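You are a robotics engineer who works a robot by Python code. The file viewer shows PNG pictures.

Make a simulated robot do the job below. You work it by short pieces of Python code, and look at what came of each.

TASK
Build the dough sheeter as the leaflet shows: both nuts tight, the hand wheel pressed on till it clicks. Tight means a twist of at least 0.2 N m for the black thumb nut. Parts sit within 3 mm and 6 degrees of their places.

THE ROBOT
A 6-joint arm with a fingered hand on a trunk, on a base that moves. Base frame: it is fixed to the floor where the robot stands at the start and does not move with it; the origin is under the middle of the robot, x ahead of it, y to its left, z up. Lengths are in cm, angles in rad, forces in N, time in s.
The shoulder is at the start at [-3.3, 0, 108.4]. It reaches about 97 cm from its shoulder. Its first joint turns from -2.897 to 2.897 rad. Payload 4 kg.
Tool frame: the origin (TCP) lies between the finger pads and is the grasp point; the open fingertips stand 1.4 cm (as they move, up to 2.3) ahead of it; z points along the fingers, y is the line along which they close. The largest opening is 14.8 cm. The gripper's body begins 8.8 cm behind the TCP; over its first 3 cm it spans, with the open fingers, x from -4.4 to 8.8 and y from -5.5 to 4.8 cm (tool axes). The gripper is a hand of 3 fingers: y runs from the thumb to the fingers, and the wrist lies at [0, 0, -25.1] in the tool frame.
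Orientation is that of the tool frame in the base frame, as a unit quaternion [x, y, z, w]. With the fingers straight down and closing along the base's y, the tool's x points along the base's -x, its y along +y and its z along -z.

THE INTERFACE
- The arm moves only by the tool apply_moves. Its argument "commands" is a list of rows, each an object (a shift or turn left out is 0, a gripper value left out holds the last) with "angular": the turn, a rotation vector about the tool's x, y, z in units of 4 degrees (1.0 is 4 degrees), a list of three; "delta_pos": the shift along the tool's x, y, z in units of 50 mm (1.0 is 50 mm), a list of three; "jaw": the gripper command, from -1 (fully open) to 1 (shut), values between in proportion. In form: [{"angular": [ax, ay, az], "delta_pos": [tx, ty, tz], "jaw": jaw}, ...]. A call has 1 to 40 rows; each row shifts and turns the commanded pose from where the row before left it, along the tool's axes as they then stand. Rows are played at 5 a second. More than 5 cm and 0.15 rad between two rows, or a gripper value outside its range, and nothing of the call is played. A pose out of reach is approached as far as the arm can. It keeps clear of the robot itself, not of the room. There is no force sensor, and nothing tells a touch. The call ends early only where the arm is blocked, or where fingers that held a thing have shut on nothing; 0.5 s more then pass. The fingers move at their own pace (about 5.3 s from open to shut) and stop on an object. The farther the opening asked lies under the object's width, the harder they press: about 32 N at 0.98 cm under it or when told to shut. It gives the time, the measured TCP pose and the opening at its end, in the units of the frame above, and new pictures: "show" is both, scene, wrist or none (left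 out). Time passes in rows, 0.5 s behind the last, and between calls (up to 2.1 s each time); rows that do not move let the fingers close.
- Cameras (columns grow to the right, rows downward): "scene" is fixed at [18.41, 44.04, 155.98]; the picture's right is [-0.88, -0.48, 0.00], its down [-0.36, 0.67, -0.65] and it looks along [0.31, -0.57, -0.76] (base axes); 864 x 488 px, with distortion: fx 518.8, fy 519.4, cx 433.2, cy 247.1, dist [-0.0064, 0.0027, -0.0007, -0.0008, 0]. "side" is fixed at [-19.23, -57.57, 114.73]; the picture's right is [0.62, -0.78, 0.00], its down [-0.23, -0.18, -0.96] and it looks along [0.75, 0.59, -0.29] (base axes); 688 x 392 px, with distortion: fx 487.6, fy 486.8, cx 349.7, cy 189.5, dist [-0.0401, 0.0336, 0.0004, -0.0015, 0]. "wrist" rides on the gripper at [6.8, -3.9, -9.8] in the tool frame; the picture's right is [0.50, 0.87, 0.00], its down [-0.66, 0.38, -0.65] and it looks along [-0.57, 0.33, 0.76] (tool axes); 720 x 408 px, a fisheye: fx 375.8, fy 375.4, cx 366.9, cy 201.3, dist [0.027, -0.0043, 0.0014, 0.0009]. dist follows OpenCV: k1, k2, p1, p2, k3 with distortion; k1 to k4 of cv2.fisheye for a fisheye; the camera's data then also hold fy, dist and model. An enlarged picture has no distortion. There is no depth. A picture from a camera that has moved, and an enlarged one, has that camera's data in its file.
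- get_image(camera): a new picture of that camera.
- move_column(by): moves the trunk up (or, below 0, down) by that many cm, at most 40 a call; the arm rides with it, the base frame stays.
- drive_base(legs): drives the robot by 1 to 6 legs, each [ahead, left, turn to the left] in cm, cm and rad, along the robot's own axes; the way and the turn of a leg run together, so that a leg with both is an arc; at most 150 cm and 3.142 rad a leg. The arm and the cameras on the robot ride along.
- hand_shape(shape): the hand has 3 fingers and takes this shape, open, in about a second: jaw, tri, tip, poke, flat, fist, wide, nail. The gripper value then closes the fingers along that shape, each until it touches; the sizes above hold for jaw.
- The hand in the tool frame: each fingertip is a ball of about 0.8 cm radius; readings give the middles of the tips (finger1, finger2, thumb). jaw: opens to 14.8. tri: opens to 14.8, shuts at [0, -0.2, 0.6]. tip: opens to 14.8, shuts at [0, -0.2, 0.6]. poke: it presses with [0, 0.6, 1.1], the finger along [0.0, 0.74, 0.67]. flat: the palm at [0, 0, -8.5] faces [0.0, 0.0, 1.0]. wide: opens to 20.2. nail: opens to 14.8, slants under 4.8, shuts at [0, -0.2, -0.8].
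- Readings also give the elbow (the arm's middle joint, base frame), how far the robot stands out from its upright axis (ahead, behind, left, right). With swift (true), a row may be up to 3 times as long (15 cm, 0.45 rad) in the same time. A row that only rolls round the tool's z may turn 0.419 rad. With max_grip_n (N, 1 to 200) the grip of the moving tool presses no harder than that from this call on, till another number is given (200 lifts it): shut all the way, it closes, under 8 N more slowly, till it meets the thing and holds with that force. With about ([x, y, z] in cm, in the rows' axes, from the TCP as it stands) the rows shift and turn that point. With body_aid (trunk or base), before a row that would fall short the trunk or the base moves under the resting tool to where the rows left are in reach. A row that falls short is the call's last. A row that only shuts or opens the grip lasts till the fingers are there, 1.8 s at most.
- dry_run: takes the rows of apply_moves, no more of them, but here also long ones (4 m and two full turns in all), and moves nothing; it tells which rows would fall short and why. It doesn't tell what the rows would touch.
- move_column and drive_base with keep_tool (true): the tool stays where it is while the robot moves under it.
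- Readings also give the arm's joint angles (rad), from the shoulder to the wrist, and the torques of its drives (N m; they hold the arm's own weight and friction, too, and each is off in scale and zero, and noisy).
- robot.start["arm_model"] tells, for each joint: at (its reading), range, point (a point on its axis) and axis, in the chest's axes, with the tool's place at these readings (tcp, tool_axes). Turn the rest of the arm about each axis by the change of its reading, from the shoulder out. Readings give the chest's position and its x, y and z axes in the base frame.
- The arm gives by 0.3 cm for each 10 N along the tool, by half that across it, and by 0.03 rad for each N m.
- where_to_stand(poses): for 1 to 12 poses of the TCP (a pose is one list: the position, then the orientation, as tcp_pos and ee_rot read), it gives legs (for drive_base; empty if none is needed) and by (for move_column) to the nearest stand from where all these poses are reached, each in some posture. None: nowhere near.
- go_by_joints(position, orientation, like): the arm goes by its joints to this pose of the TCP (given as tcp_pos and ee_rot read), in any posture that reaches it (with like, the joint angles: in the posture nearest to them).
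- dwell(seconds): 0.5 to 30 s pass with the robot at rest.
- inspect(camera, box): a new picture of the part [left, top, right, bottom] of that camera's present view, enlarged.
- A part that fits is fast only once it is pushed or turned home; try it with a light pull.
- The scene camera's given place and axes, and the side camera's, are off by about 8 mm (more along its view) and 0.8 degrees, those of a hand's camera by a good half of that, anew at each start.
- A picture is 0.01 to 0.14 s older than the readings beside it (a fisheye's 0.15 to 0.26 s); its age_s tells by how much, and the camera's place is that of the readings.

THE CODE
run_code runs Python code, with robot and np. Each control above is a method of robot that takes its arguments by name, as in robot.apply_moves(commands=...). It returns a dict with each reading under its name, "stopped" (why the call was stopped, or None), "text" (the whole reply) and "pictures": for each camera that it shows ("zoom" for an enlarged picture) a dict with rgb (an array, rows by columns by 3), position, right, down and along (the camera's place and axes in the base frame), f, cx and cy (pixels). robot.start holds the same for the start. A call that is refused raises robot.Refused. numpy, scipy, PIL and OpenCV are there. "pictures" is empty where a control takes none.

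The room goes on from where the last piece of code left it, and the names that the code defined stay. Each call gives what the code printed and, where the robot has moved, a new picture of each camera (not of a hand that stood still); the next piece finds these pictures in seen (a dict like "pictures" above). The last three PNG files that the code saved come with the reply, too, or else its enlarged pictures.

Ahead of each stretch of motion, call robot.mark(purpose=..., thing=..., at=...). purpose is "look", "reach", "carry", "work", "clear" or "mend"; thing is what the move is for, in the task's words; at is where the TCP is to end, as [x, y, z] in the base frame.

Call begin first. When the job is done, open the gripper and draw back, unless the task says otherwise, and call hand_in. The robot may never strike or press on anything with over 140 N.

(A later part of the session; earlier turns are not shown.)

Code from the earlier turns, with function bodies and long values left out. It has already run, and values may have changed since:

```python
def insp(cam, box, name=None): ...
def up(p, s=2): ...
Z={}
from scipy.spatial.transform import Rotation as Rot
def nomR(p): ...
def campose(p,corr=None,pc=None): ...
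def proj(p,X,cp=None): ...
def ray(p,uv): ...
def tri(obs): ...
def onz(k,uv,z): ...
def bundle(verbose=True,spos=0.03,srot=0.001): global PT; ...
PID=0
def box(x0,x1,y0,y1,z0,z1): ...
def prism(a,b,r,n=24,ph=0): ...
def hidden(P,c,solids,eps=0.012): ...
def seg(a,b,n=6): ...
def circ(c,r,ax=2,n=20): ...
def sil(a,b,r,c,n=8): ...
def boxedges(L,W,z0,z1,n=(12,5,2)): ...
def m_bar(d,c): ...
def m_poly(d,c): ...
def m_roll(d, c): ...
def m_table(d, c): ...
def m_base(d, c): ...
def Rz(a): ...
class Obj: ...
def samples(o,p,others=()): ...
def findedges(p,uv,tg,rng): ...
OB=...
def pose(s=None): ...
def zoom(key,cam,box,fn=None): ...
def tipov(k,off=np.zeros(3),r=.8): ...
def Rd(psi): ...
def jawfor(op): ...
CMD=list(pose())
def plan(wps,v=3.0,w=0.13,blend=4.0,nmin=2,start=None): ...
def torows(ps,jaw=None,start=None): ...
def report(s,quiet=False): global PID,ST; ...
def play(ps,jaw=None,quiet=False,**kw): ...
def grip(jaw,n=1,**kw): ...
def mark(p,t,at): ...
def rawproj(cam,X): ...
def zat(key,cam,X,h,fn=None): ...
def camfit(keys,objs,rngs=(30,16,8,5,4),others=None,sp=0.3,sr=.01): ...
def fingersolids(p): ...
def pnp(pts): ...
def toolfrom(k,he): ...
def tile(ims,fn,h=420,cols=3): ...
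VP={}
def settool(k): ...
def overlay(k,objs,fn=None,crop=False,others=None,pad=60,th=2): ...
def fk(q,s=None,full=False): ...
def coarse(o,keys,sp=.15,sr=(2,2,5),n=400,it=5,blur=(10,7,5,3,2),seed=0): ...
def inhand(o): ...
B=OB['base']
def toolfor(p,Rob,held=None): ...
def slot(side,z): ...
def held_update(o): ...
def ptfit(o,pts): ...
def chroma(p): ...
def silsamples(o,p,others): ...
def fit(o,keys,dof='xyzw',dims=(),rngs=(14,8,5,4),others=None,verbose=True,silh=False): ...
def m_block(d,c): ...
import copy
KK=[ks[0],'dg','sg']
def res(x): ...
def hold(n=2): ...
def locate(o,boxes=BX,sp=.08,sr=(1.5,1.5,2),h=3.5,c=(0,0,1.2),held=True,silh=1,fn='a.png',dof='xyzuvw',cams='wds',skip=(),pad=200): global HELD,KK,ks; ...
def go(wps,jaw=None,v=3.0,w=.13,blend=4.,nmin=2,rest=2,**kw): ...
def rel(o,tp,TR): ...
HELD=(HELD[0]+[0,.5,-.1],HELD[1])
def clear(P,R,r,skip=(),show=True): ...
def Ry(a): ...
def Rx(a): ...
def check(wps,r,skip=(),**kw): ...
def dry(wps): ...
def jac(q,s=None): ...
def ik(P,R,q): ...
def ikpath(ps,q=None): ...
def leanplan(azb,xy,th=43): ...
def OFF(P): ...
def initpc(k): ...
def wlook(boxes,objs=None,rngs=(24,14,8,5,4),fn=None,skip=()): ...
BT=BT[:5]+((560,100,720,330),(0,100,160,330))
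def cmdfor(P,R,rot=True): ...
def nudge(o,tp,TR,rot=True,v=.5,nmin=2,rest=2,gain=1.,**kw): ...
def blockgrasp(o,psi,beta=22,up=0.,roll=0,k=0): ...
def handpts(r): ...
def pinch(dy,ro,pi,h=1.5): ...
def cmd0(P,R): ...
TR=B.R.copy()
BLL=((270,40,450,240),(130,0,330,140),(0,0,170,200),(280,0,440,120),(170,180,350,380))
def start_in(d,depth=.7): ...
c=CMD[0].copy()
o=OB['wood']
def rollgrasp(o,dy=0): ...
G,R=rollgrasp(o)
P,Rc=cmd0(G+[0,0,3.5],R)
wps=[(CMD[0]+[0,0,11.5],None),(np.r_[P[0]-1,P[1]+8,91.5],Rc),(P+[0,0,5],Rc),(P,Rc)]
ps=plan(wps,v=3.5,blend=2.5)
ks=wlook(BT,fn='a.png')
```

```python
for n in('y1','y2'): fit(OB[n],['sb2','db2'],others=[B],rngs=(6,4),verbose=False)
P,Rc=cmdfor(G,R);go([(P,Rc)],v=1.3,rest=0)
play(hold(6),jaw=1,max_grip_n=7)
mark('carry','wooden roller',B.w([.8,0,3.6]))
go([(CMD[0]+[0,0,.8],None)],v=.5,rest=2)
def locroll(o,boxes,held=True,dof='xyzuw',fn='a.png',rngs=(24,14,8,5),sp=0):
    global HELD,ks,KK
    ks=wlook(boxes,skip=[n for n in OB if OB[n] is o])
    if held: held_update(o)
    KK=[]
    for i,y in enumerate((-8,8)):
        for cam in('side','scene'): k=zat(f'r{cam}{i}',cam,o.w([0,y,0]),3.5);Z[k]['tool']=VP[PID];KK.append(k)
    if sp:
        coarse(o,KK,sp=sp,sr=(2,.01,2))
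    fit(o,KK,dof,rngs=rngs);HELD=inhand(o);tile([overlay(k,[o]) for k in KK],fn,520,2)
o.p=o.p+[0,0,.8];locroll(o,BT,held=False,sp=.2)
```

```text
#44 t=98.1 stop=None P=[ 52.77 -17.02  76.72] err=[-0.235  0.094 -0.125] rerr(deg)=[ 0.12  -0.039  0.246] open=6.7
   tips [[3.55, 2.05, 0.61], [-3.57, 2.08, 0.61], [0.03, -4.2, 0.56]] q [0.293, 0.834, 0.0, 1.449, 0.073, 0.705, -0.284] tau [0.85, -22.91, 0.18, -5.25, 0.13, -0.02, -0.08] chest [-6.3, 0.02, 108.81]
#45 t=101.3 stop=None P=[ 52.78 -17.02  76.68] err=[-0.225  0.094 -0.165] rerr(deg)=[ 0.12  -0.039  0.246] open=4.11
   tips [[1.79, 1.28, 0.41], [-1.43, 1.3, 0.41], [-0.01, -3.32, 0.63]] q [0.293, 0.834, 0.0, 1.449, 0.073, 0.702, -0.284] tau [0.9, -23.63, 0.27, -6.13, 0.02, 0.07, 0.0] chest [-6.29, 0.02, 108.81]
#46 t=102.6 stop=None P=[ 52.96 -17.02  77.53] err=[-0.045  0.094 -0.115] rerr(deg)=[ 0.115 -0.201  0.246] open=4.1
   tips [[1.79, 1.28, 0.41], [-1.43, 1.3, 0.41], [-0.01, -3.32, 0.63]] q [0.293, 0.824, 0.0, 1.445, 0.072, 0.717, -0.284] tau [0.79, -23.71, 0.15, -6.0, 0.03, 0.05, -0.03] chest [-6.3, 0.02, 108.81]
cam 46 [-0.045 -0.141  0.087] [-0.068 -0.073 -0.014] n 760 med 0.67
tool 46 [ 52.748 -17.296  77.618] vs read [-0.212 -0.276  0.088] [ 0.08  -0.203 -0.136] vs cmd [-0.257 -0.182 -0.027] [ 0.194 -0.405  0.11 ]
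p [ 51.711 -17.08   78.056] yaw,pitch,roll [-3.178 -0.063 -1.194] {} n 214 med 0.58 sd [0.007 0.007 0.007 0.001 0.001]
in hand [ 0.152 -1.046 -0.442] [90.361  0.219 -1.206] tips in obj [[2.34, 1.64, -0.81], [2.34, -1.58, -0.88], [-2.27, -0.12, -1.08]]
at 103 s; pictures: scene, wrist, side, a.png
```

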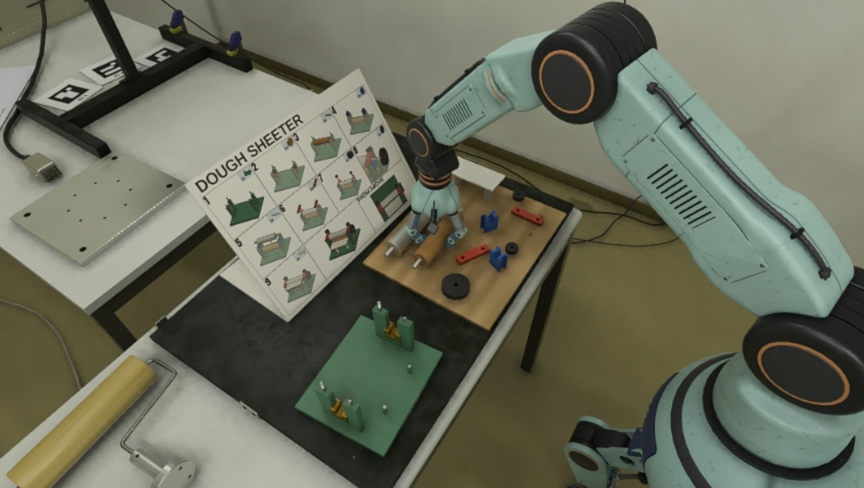

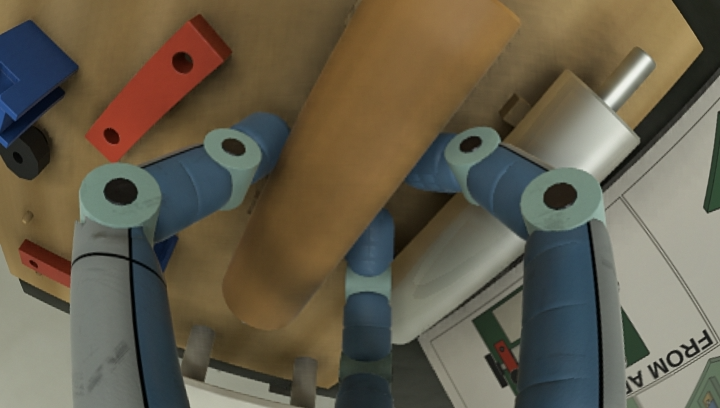

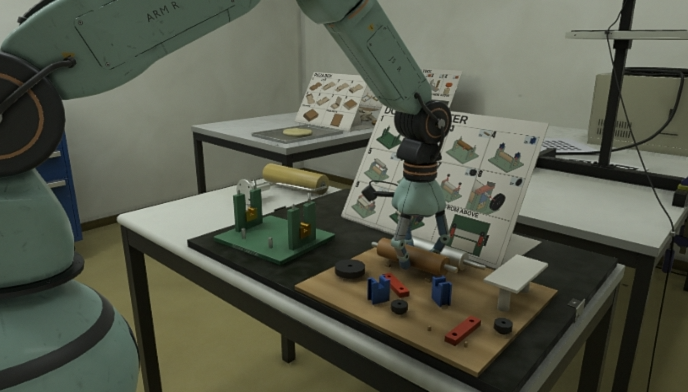

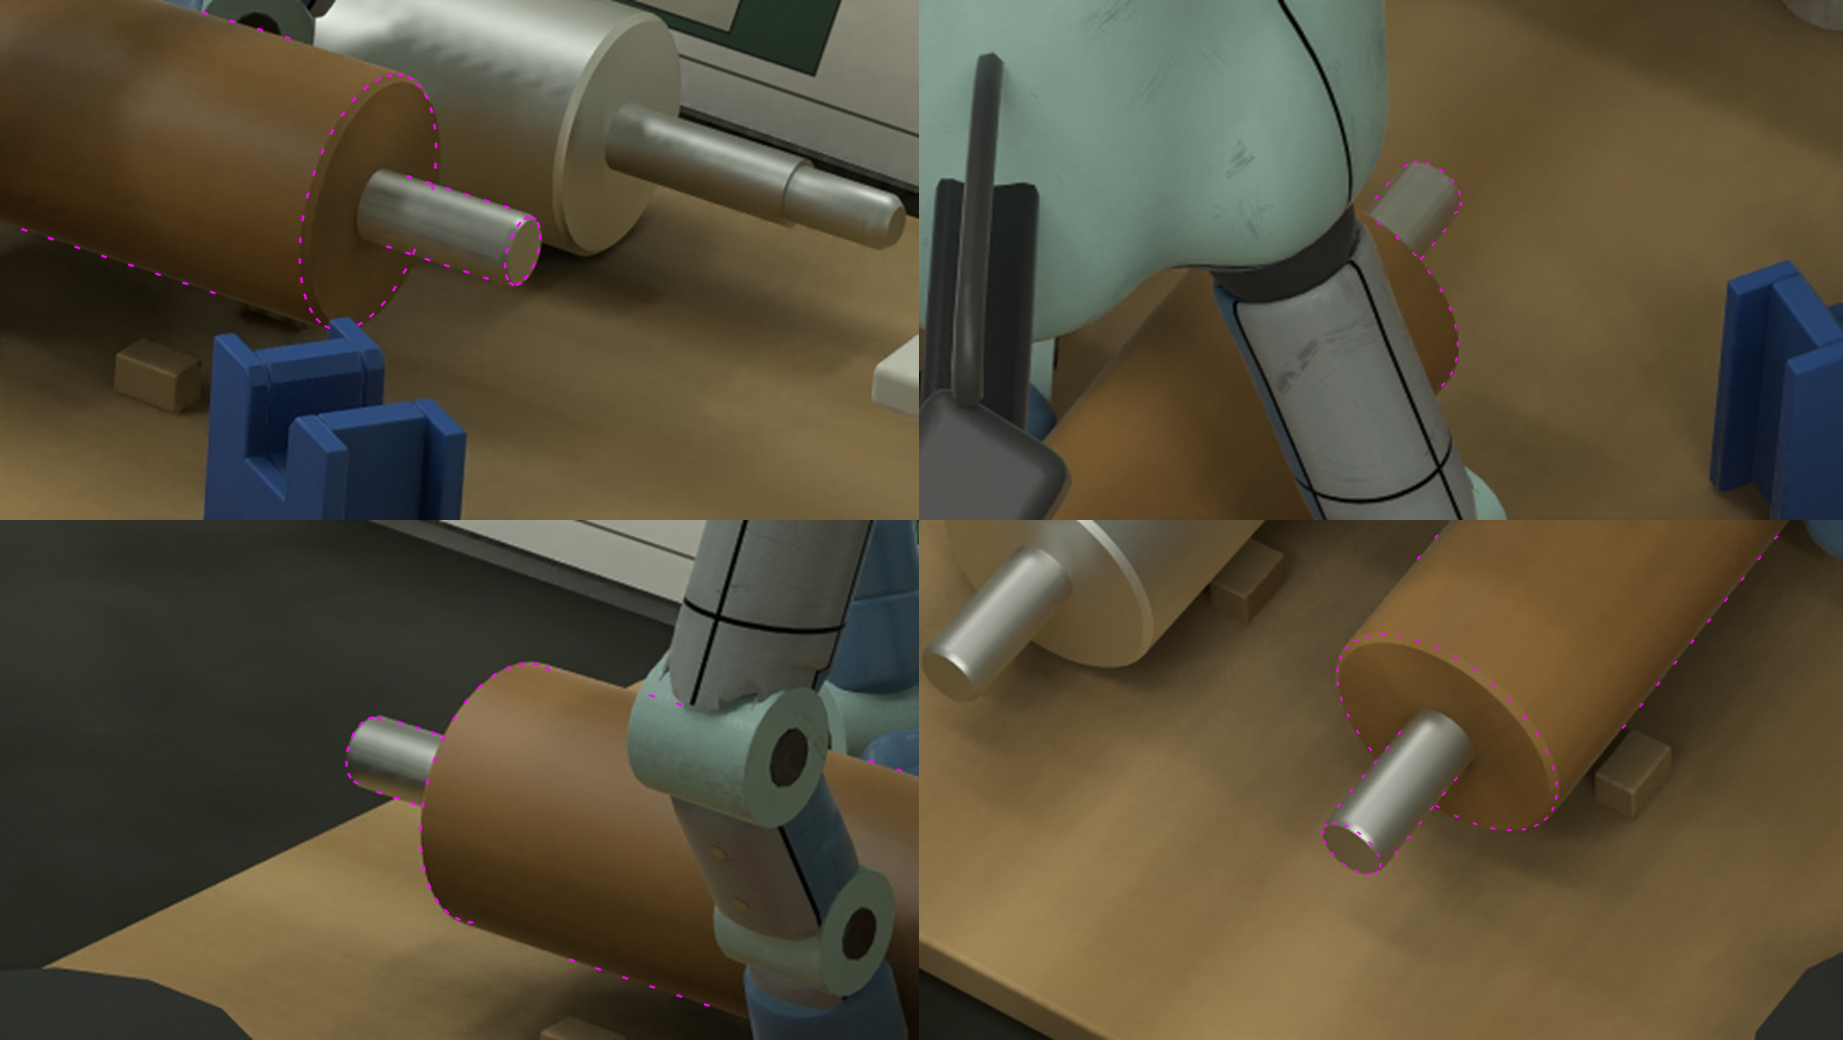

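```python
def axisalign(o,ax=1):
    a=o.R[:,ax];b=B.R[:,1];v=np.cross(a,b);return Rot.from_rotvec(v/np.linalg.norm(v)*np.arctan2(np.linalg.norm(v),a@b)).as_matrix()@o.R
TR=axisalign(o);P,R=cmdfor(*toolfor(B.w([0,0,10.6]),TR))
go([(CMD[0]+[-1,0,12],None),(P+[0,0,3.8],R),(P,R)],v=2.8,blend=2.5)
BW=((270,60,450,240),(180,200,370,400),(360,200,540,400),(0,0,260,170),(460,0,720,170),(0,100,160,330))
locroll(o,BW,sp=.1);rel(o,B.w([0,0,3.6]),axisalign(o));
```

```text
#47 t=107.1 stop=None P=[48.65 14.7  85.51] err=[-0.061  0.159 -0.162] rerr(deg)=[-0.128 -0.114 -0.172] open=4.09
   tips [[1.79, 1.28, 0.41], [-1.43, 1.3, 0.41], [-0.01, -3.32, 0.63]] q [-0.272, 0.579, 0.0, 1.67, -0.04, 0.733, 0.279] tau [-1.06, -21.44, 0.0, -5.89, 0.12, -0.04, -0.07] chest [-6.29, 0.02, 108.82]
cam 47 [ 0.1   -0.491  0.201] [ 0.006  0.085 -0.067] n 522 med 0.5
tool 47 [48.576 14.19  85.688] vs read [-0.074 -0.51   0.178] [ 0.115 -0.069  0.017] vs cmd [-0.135 -0.351  0.016] [-0.012 -0.182 -0.155]
p [47.539 14.346 85.991] yaw,pitch,roll [ 1.483  0.214 -0.454] {} n 230 med 0.86 sd [0.006 0.008 0.007 0.001 0.001]
in hand [ 0.18  -1.035 -0.3  ] [90.489  0.22  -1.46 ] tips in obj [[2.33, 1.61, -0.66], [2.32, -1.61, -0.74], [-2.28, -0.15, -0.94]]
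off target [0.109 0.069 6.905] deg [-0.454  0.    -0.136]
at 107 s; pictures: scene, wrist, side, a.png
```

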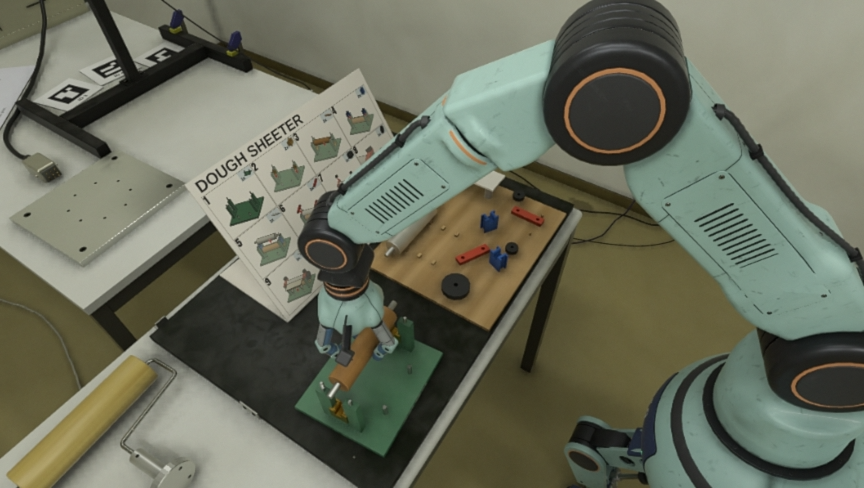

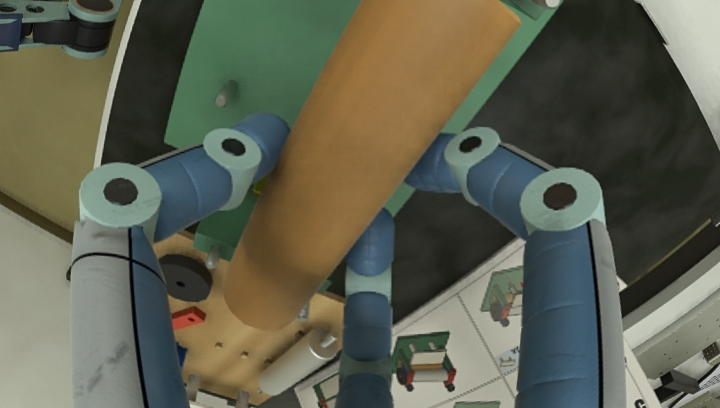

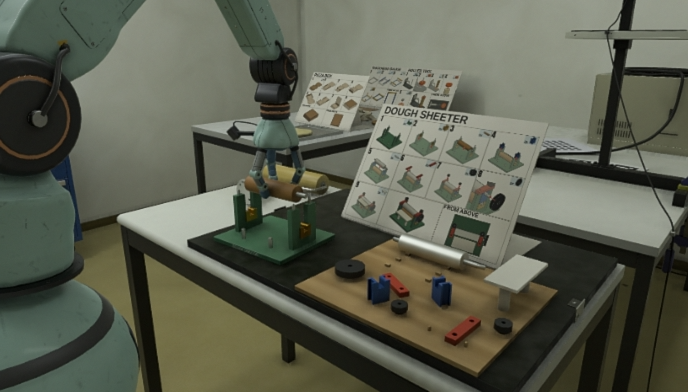

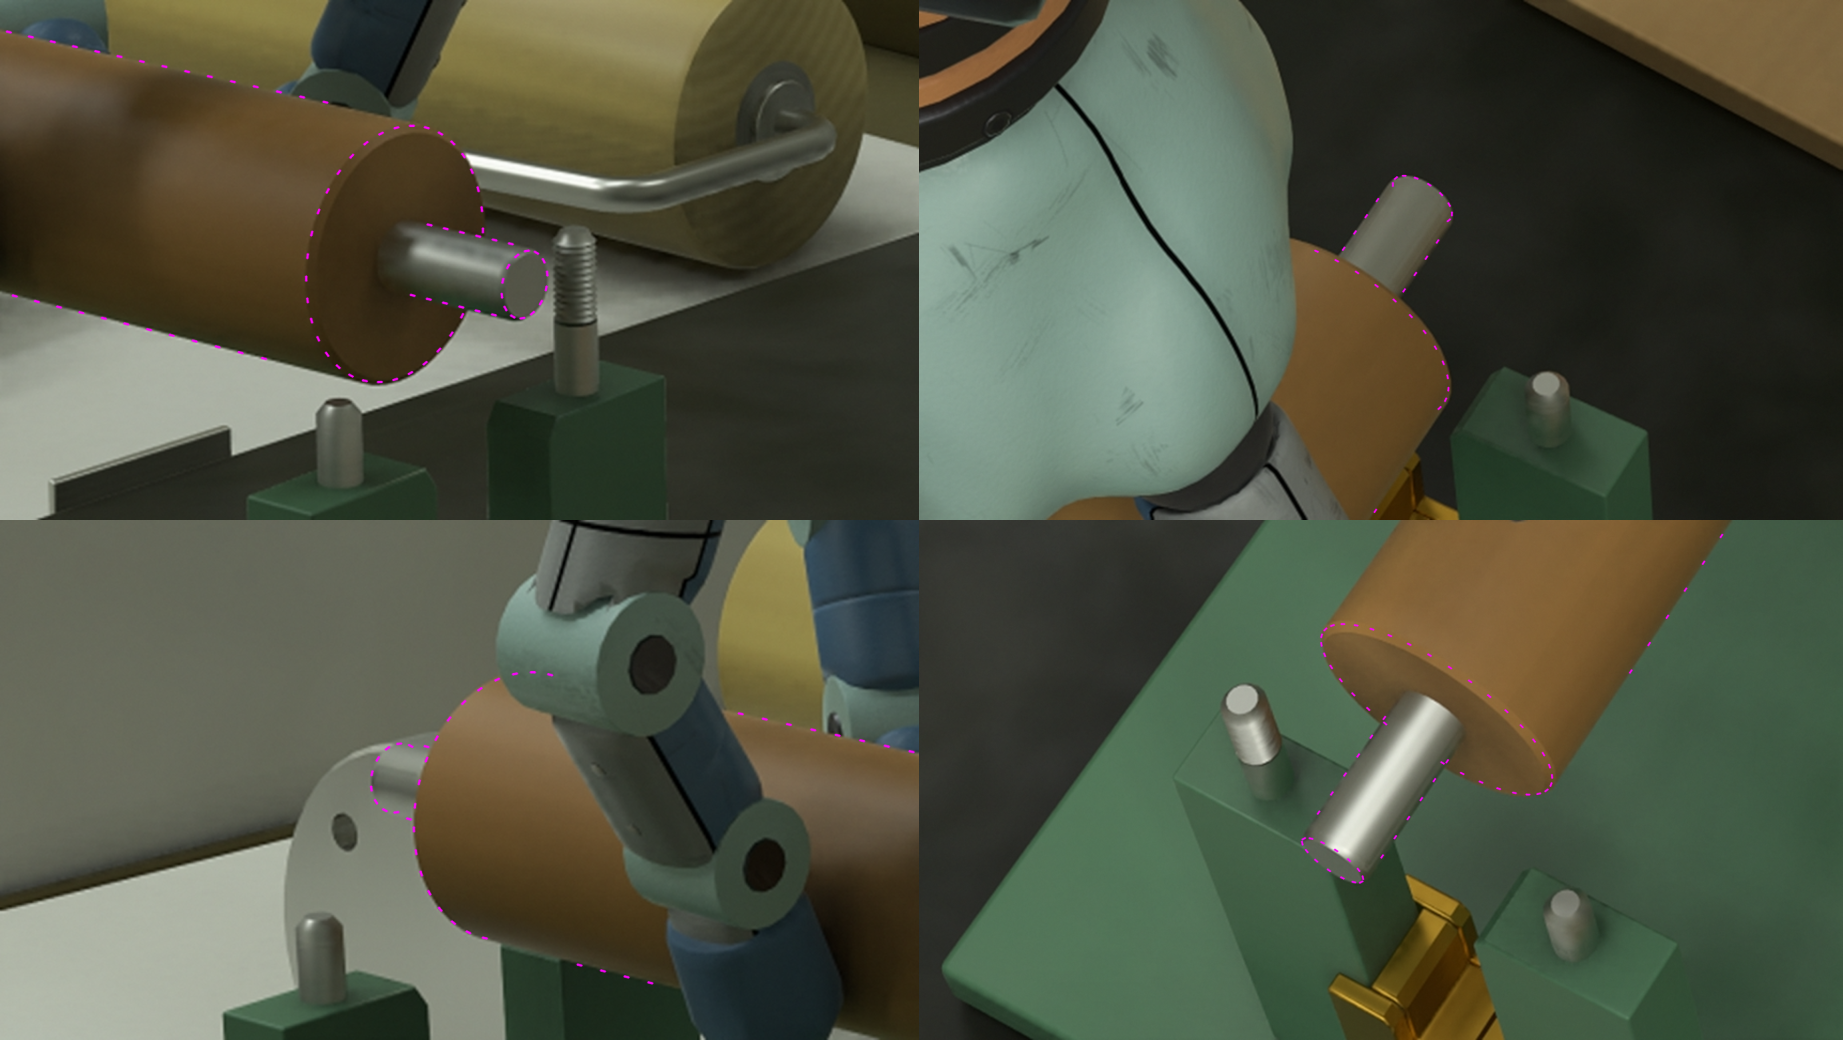

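```python
o=OB['wood']
mark('carry','wooden roller',CMD[0]+[-.1,-.05,-6.9])
tp=B.w([0.03,-0.02,6.5])
s=nudge(o,tp,axisalign(o),v=1.0,rest=2)
locroll(o,BW);rel(o,B.w([0,0,3.6]),axisalign(o))
```

```text
#48 t=109.0 stop=None P=[48.76 14.38 81.36] err=[ 0.125 -0.074 -0.306] rerr(deg)=[-0.099  0.201 -0.144] open=4.09
   tips [[1.79, 1.28, 0.41], [-1.43, 1.3, 0.41], [-0.01, -3.32, 0.63]] q [-0.26, 0.656, 0.0, 1.667, -0.028, 0.661, 0.26] tau [-1.49, -22.04, 0.22, -5.52, 0.02, 0.0, -0.02] chest [-6.3, 0.02, 108.81]
cam 48 [ 0.082 -0.432  0.112] [ 0.111 -0.058 -0.05 ] n 228 med 0.61
tool 48 [48.694 13.946 81.518] vs read [-0.066 -0.434  0.158] [ 0.072 -0.252 -0.14 ] vs cmd [ 0.06  -0.509 -0.148] [-0.026 -0.051 -0.284]
p [47.649 14.102 81.931] yaw,pitch,roll [1.554 0.343 0.105] {} n 185 med 1.04 sd [0.007 0.006 0.007 0.001 0.001]
in hand [ 0.185 -1.044 -0.406] [90.549  0.219 -1.345] tips in obj [[2.34, 1.6, -0.77], [2.33, -1.62, -0.84], [-2.27, -0.15, -1.05]]
off target [ 0.212 -0.178  2.844] deg [ 0.105 -0.    -0.068]
at 109 s; pictures: scene, wrist, side, a.png
```

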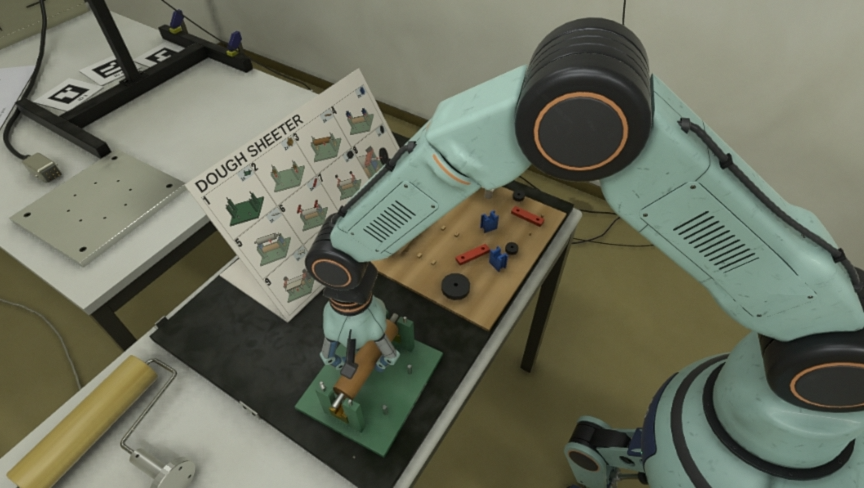

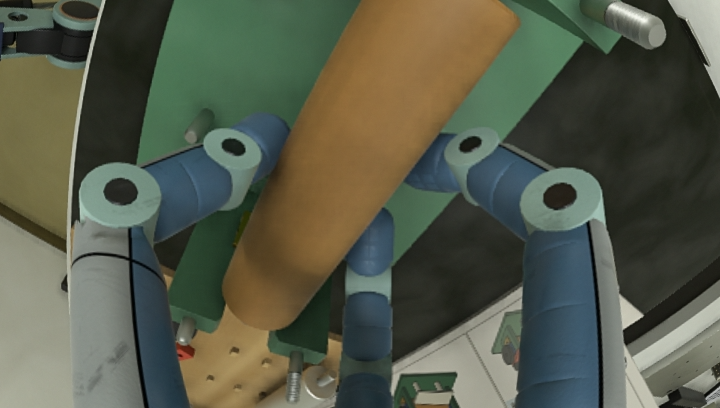

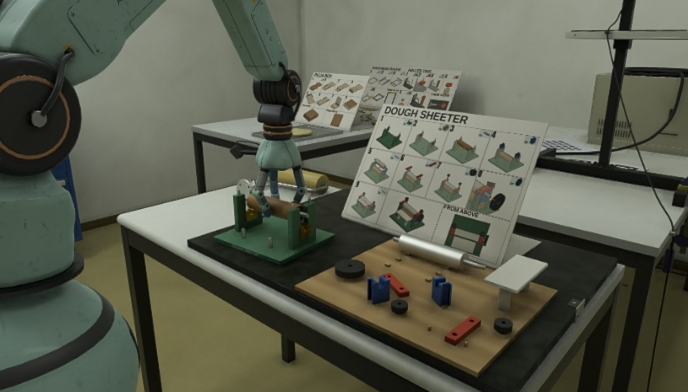

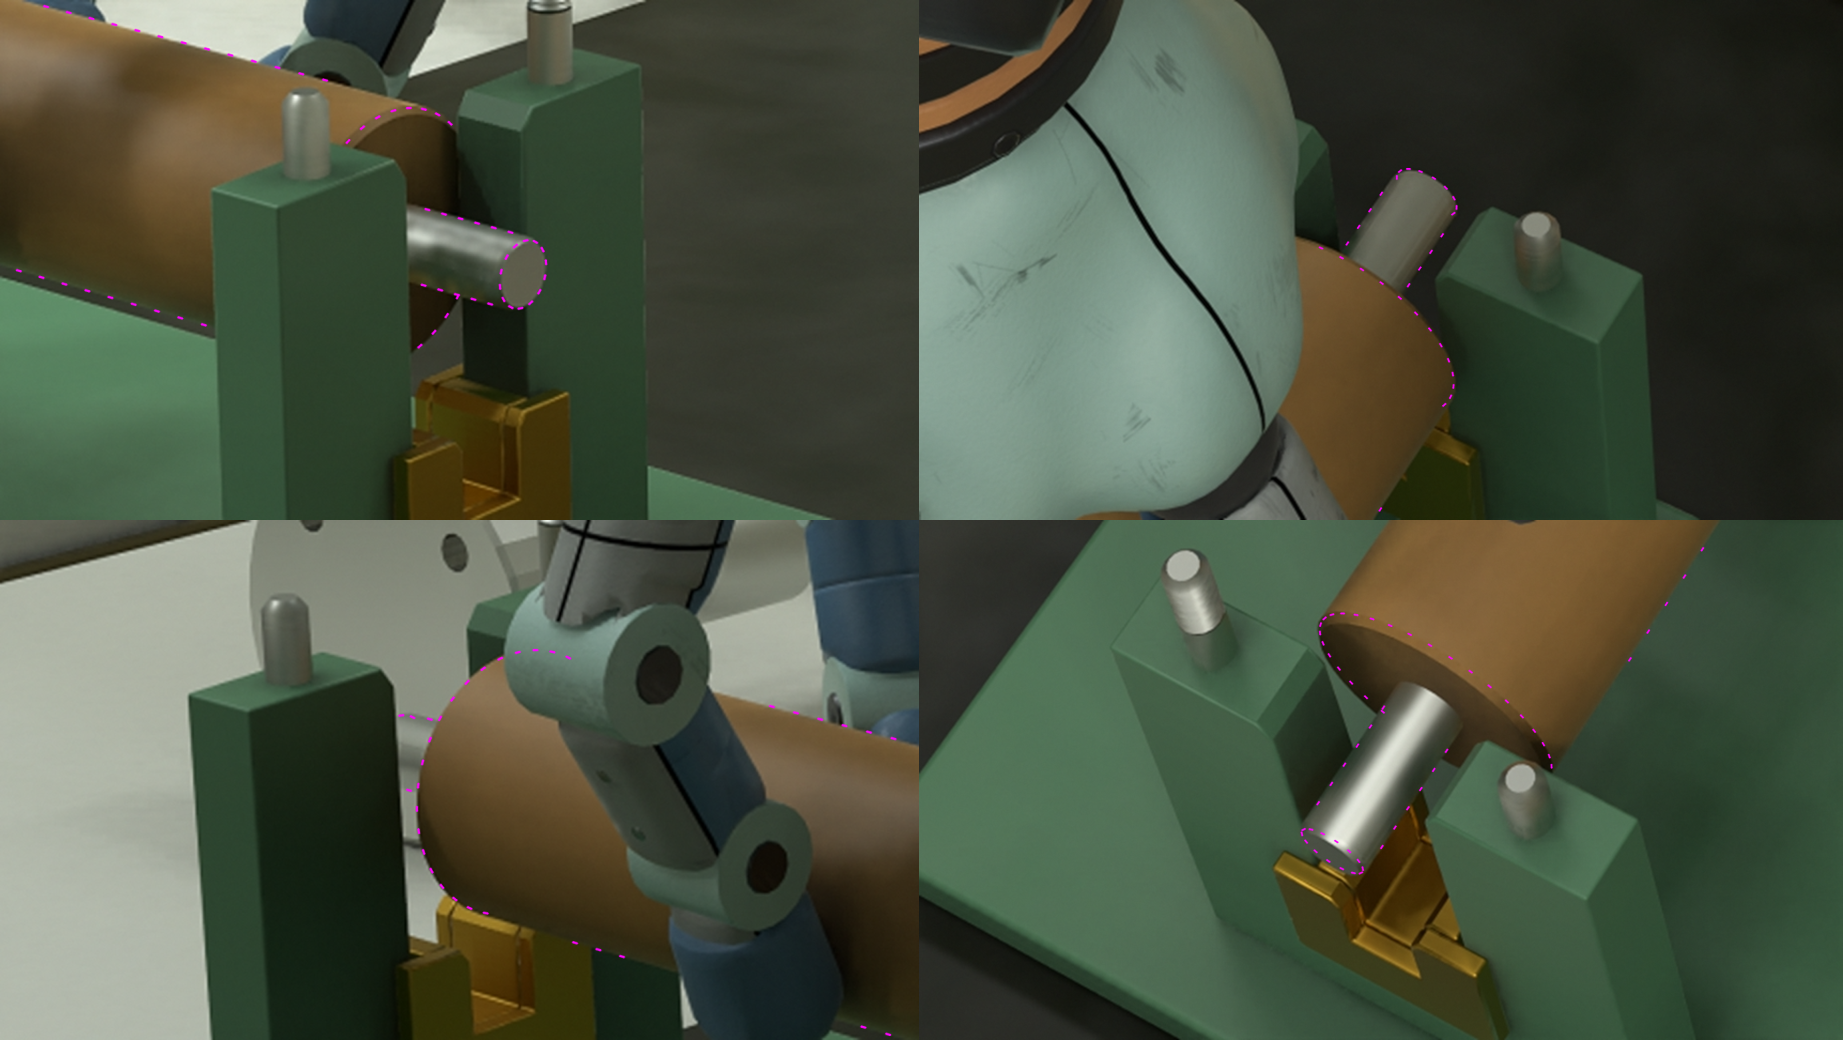

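```python
P=CMD[0]
s=go([(P+B.R@[-.14,.11,-.15],None),(P+B.R@[-.18,.13,-.7],None)],v=.35,blend=.1,rest=2)
locroll(o,BW);rel(o,B.w([0,0,3.6]),axisalign(o))
```

```text
#49 t=110.5 stop=None P=[48.42 14.71 80.79] err=[-0.031  0.131 -0.176] rerr(deg)=[-0.099  0.201 -0.144] open=4.09
   tips [[1.79, 1.28, 0.41], [-1.43, 1.3, 0.41], [-0.01, -3.32, 0.63]] q [-0.265, 0.663, 0.0, 1.676, -0.03, 0.646, 0.265] tau [-1.45, -21.58, 0.27, -5.41, 0.08, 0.04, -0.05] chest [-6.29, 0.02, 108.81]
cam 49 [ 0.144 -0.445  0.338] [ 0.084  0.061 -0.028] n 276 med 0.54
tool 49 [48.393 14.176 80.971] vs read [-0.027 -0.534  0.181] [ 0.14  -0.159 -0.123] vs cmd [-0.058 -0.403  0.005] [ 0.041  0.042 -0.266]
p [47.337 14.312 81.364] yaw,pitch,roll [1.413 0.414 1.017] {} n 168 med 1.21 sd [0.007 0.008 0.008 0.001 0.001]
in hand [ 0.165 -1.055 -0.385] [90.391  0.194 -0.503] tips in obj [[2.35, 1.62, -0.77], [2.35, -1.6, -0.8], [-2.26, -0.15, -1.02]]
off target [-0.094  0.041  2.278] deg [ 1.017 -0.    -0.215]
at 111 s; pictures: scene, wrist, side, a.png
```

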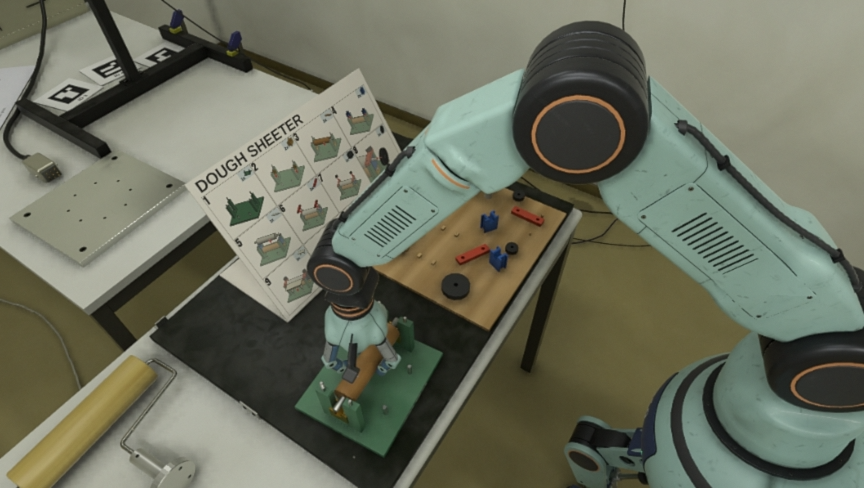

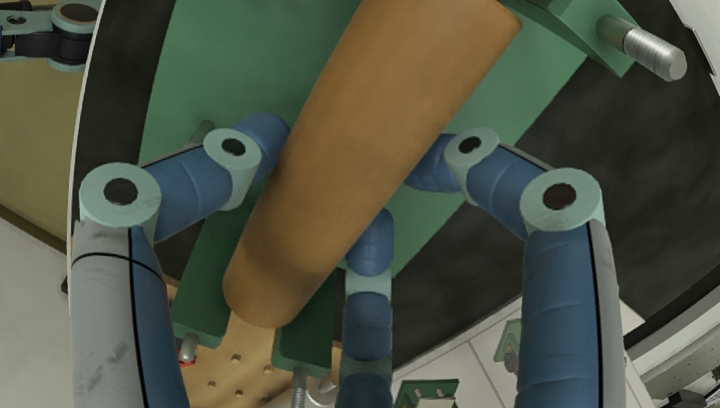

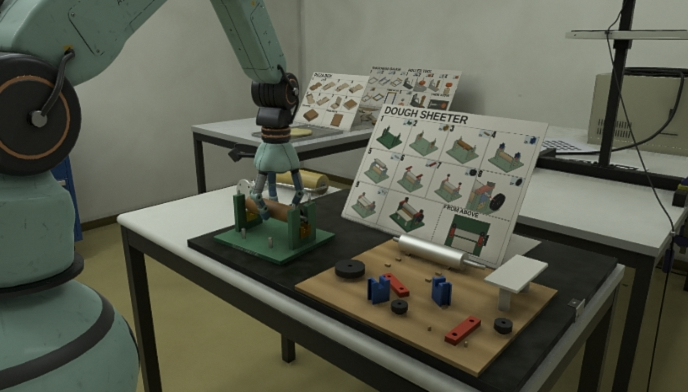

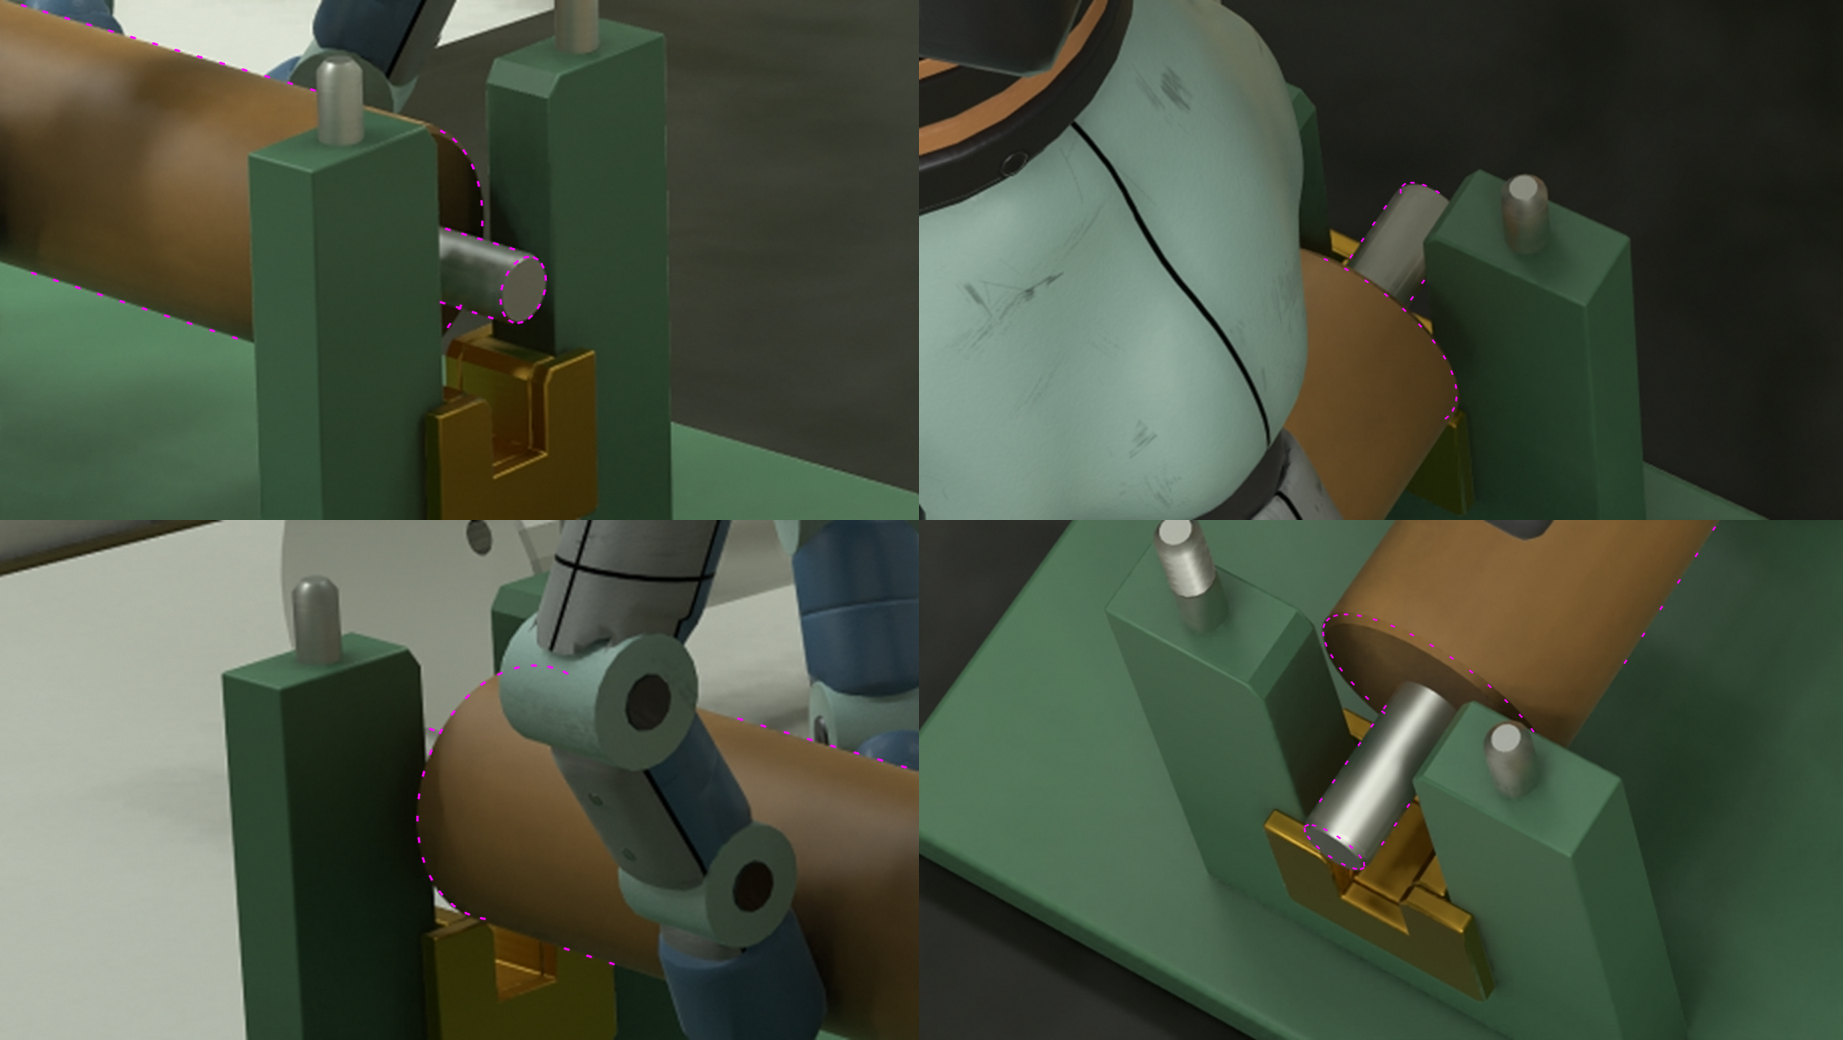

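```python
P=CMD[0]
s=go([(P+B.R@[.04,-.07,-.05],None),(P+B.R@[.05,-.07,-.75],None)],v=.35,blend=.1,rest=2)
locroll(o,BW);rel(o,B.w([0,0,3.6]),axisalign(o))
```

```text
#50 t=112.0 stop=None P=[48.58 14.58 80.06] err=[ 0.077  0.069 -0.156] rerr(deg)=[-0.099  0.201 -0.144] open=4.08
   tips [[1.72, 1.28, 0.32], [-1.43, 1.3, 0.41], [-0.01, -3.32, 0.63]] q [-0.262, 0.681, 0.0, 1.67, -0.03, 0.634, 0.264] tau [-1.26, -21.98, 0.16, -5.43, 0.12, 0.07, -0.07] chest [-6.3, 0.02, 108.81]
cam 50 [ 0.226 -0.282  0.102] [ 0.031  0.053 -0.002] n 238 med 0.51
tool 50 [48.492 14.123 80.138] vs read [-0.088 -0.457  0.078] [ 0.113 -0.158 -0.147] vs cmd [-0.011 -0.388 -0.078] [ 0.015  0.044 -0.291]
p [47.44  14.267 80.587] yaw,pitch,roll [1.64  0.396 1.734] {} n 159 med 1.1 sd [0.008 0.008 0.009 0.002 0.001]
in hand [ 0.174 -1.051 -0.44 ] [90.643  0.181  0.24 ] tips in obj [[2.35, 1.52, -0.76], [2.34, -1.63, -0.84], [-2.27, -0.16, -1.08]]
off target [ 0.008 -0.007  1.5  ] deg [ 1.734 -0.     0.007]
at 112 s; pictures: scene, wrist, side, a.png
```

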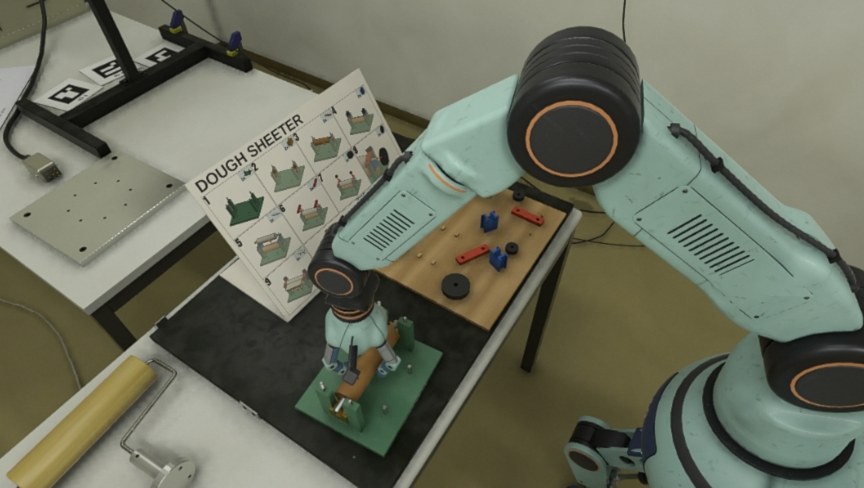

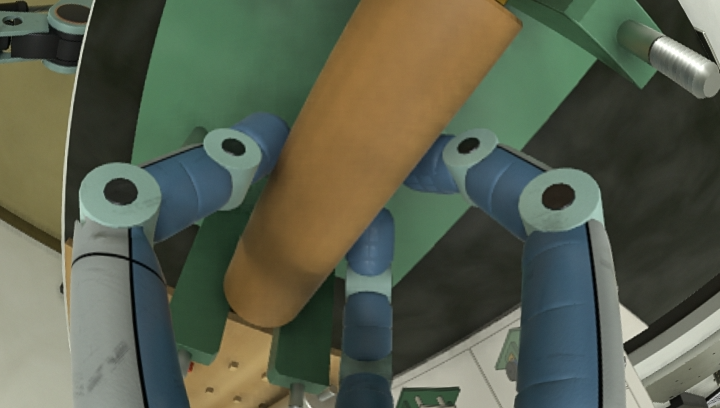

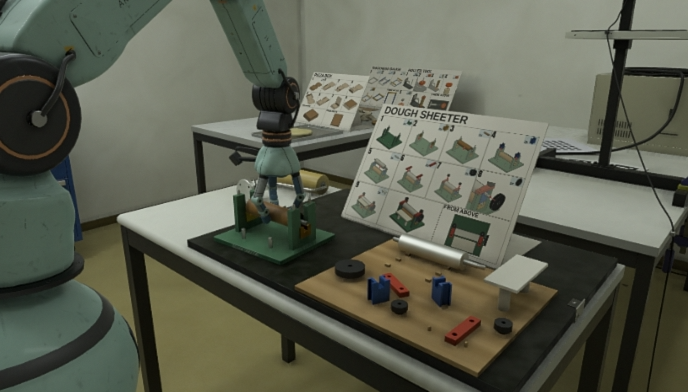

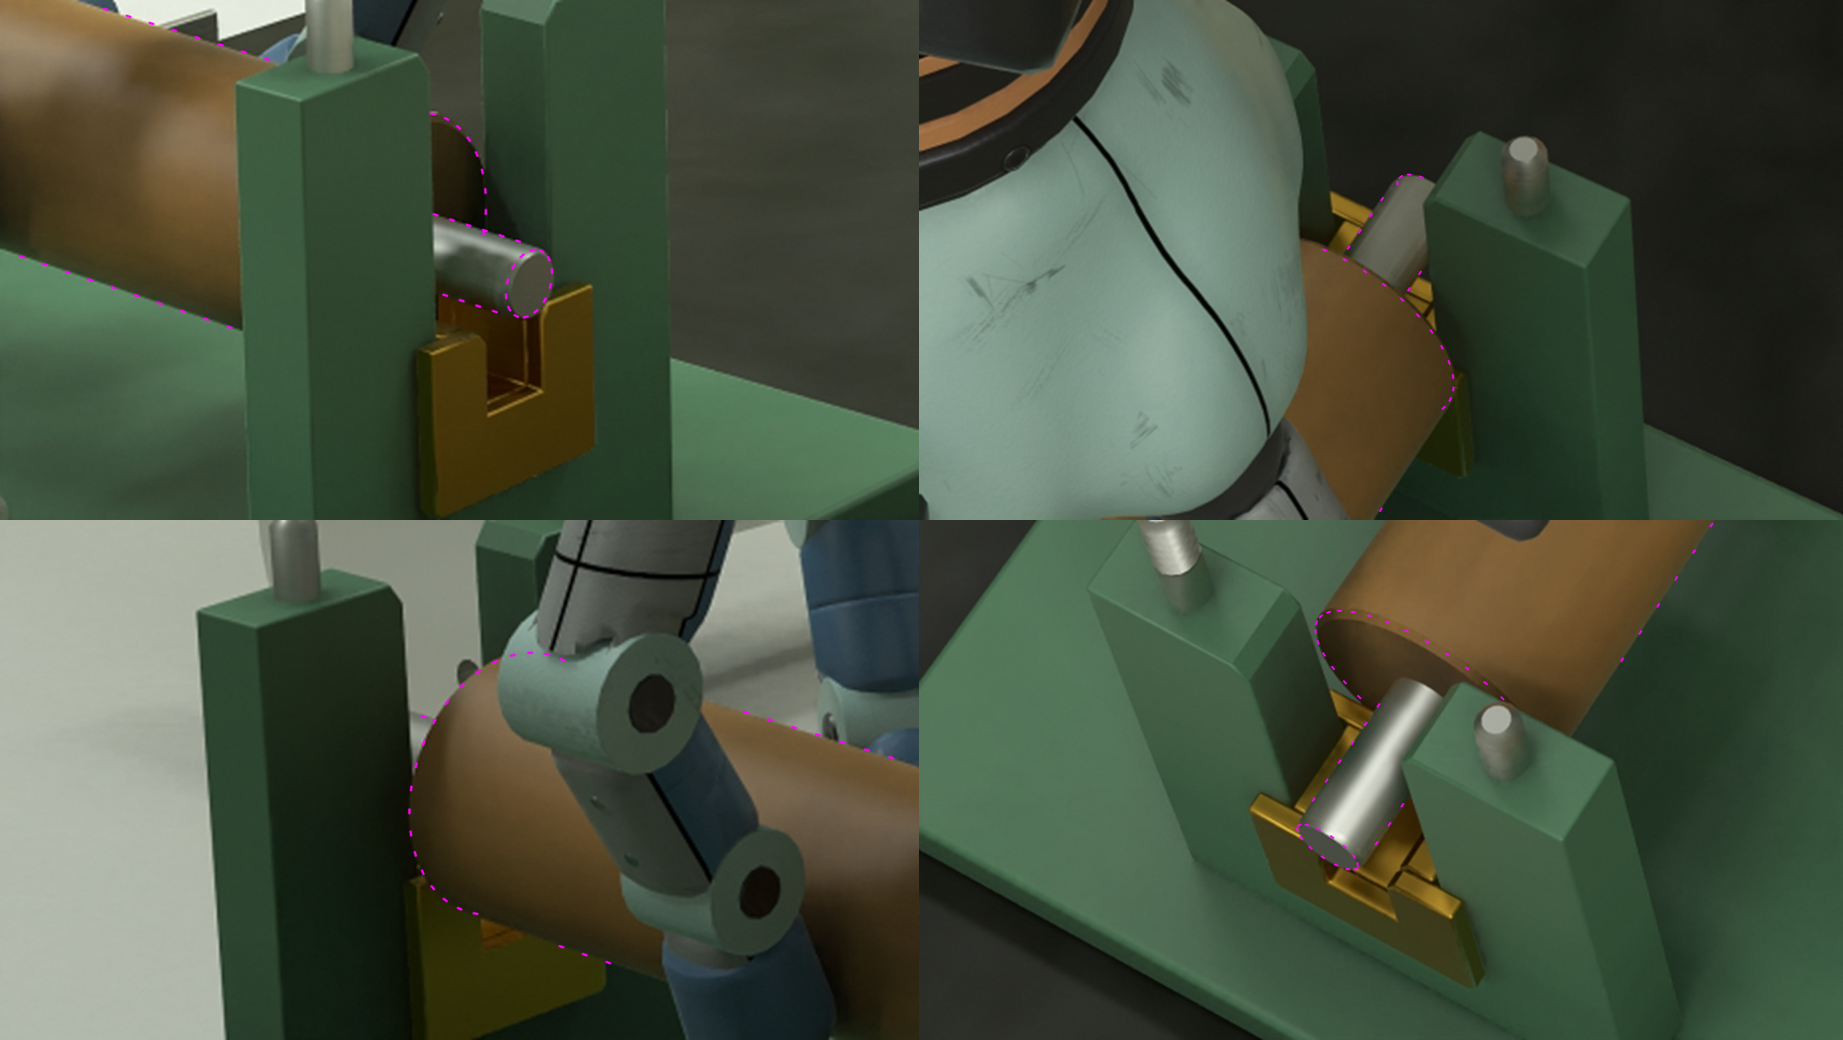

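```python
TR=(Rot.from_rotvec(Rot.from_matrix(axisalign(o)@o.R.T).as_rotvec()*.8).as_matrix())@o.R
s=nudge(o,B.w([-.02,-.02,3.58]),TR,v=.5,rest=2)
locroll(o,BW);rel(o,B.w([0,0,3.6]),axisalign(o))
```

```text
#51 t=113.7 stop=None P=[48.52 14.5  78.49] err=[ 0.045  0.014 -0.21 ] rerr(deg)=[ 0.235  0.146 -0.139] open=4.08
   tips [[1.72, 1.28, 0.32], [-1.43, 1.3, 0.41], [-0.01, -3.32, 0.63]] q [-0.269, 0.71, 0.0, 1.667, -0.066, 0.613, 0.3] tau [-1.33, -21.87, 0.24, -4.84, 0.06, 0.09, -0.01] chest [-6.29, 0.02, 108.81]
cam 51 [ 0.073 -0.321  0.154] [ 0.05   0.204 -0.046] n 223 med 0.65
tool 51 [48.394 13.997 78.69 ] vs read [-0.126 -0.503  0.2  ] [-0.016 -0.132 -0.19 ] vs cmd [-0.081 -0.489 -0.01 ] [ 0.22   0.014 -0.329]
p [47.317 14.167 79.109] yaw,pitch,roll [ 1.334  0.387 -0.227] {} n 134 med 0.57 sd [0.008 0.006 0.008 0.002 0.001]
in hand [ 0.191 -1.076 -0.415] [90.388  0.2   -0.537] tips in obj [[2.37, 1.52, -0.71], [2.37, -1.63, -0.83], [-2.24, -0.18, -1.05]]
off target [-0.118 -0.104  0.023] deg [-0.227  0.    -0.286]
at 114 s; pictures: scene, wrist, side, a.png
```

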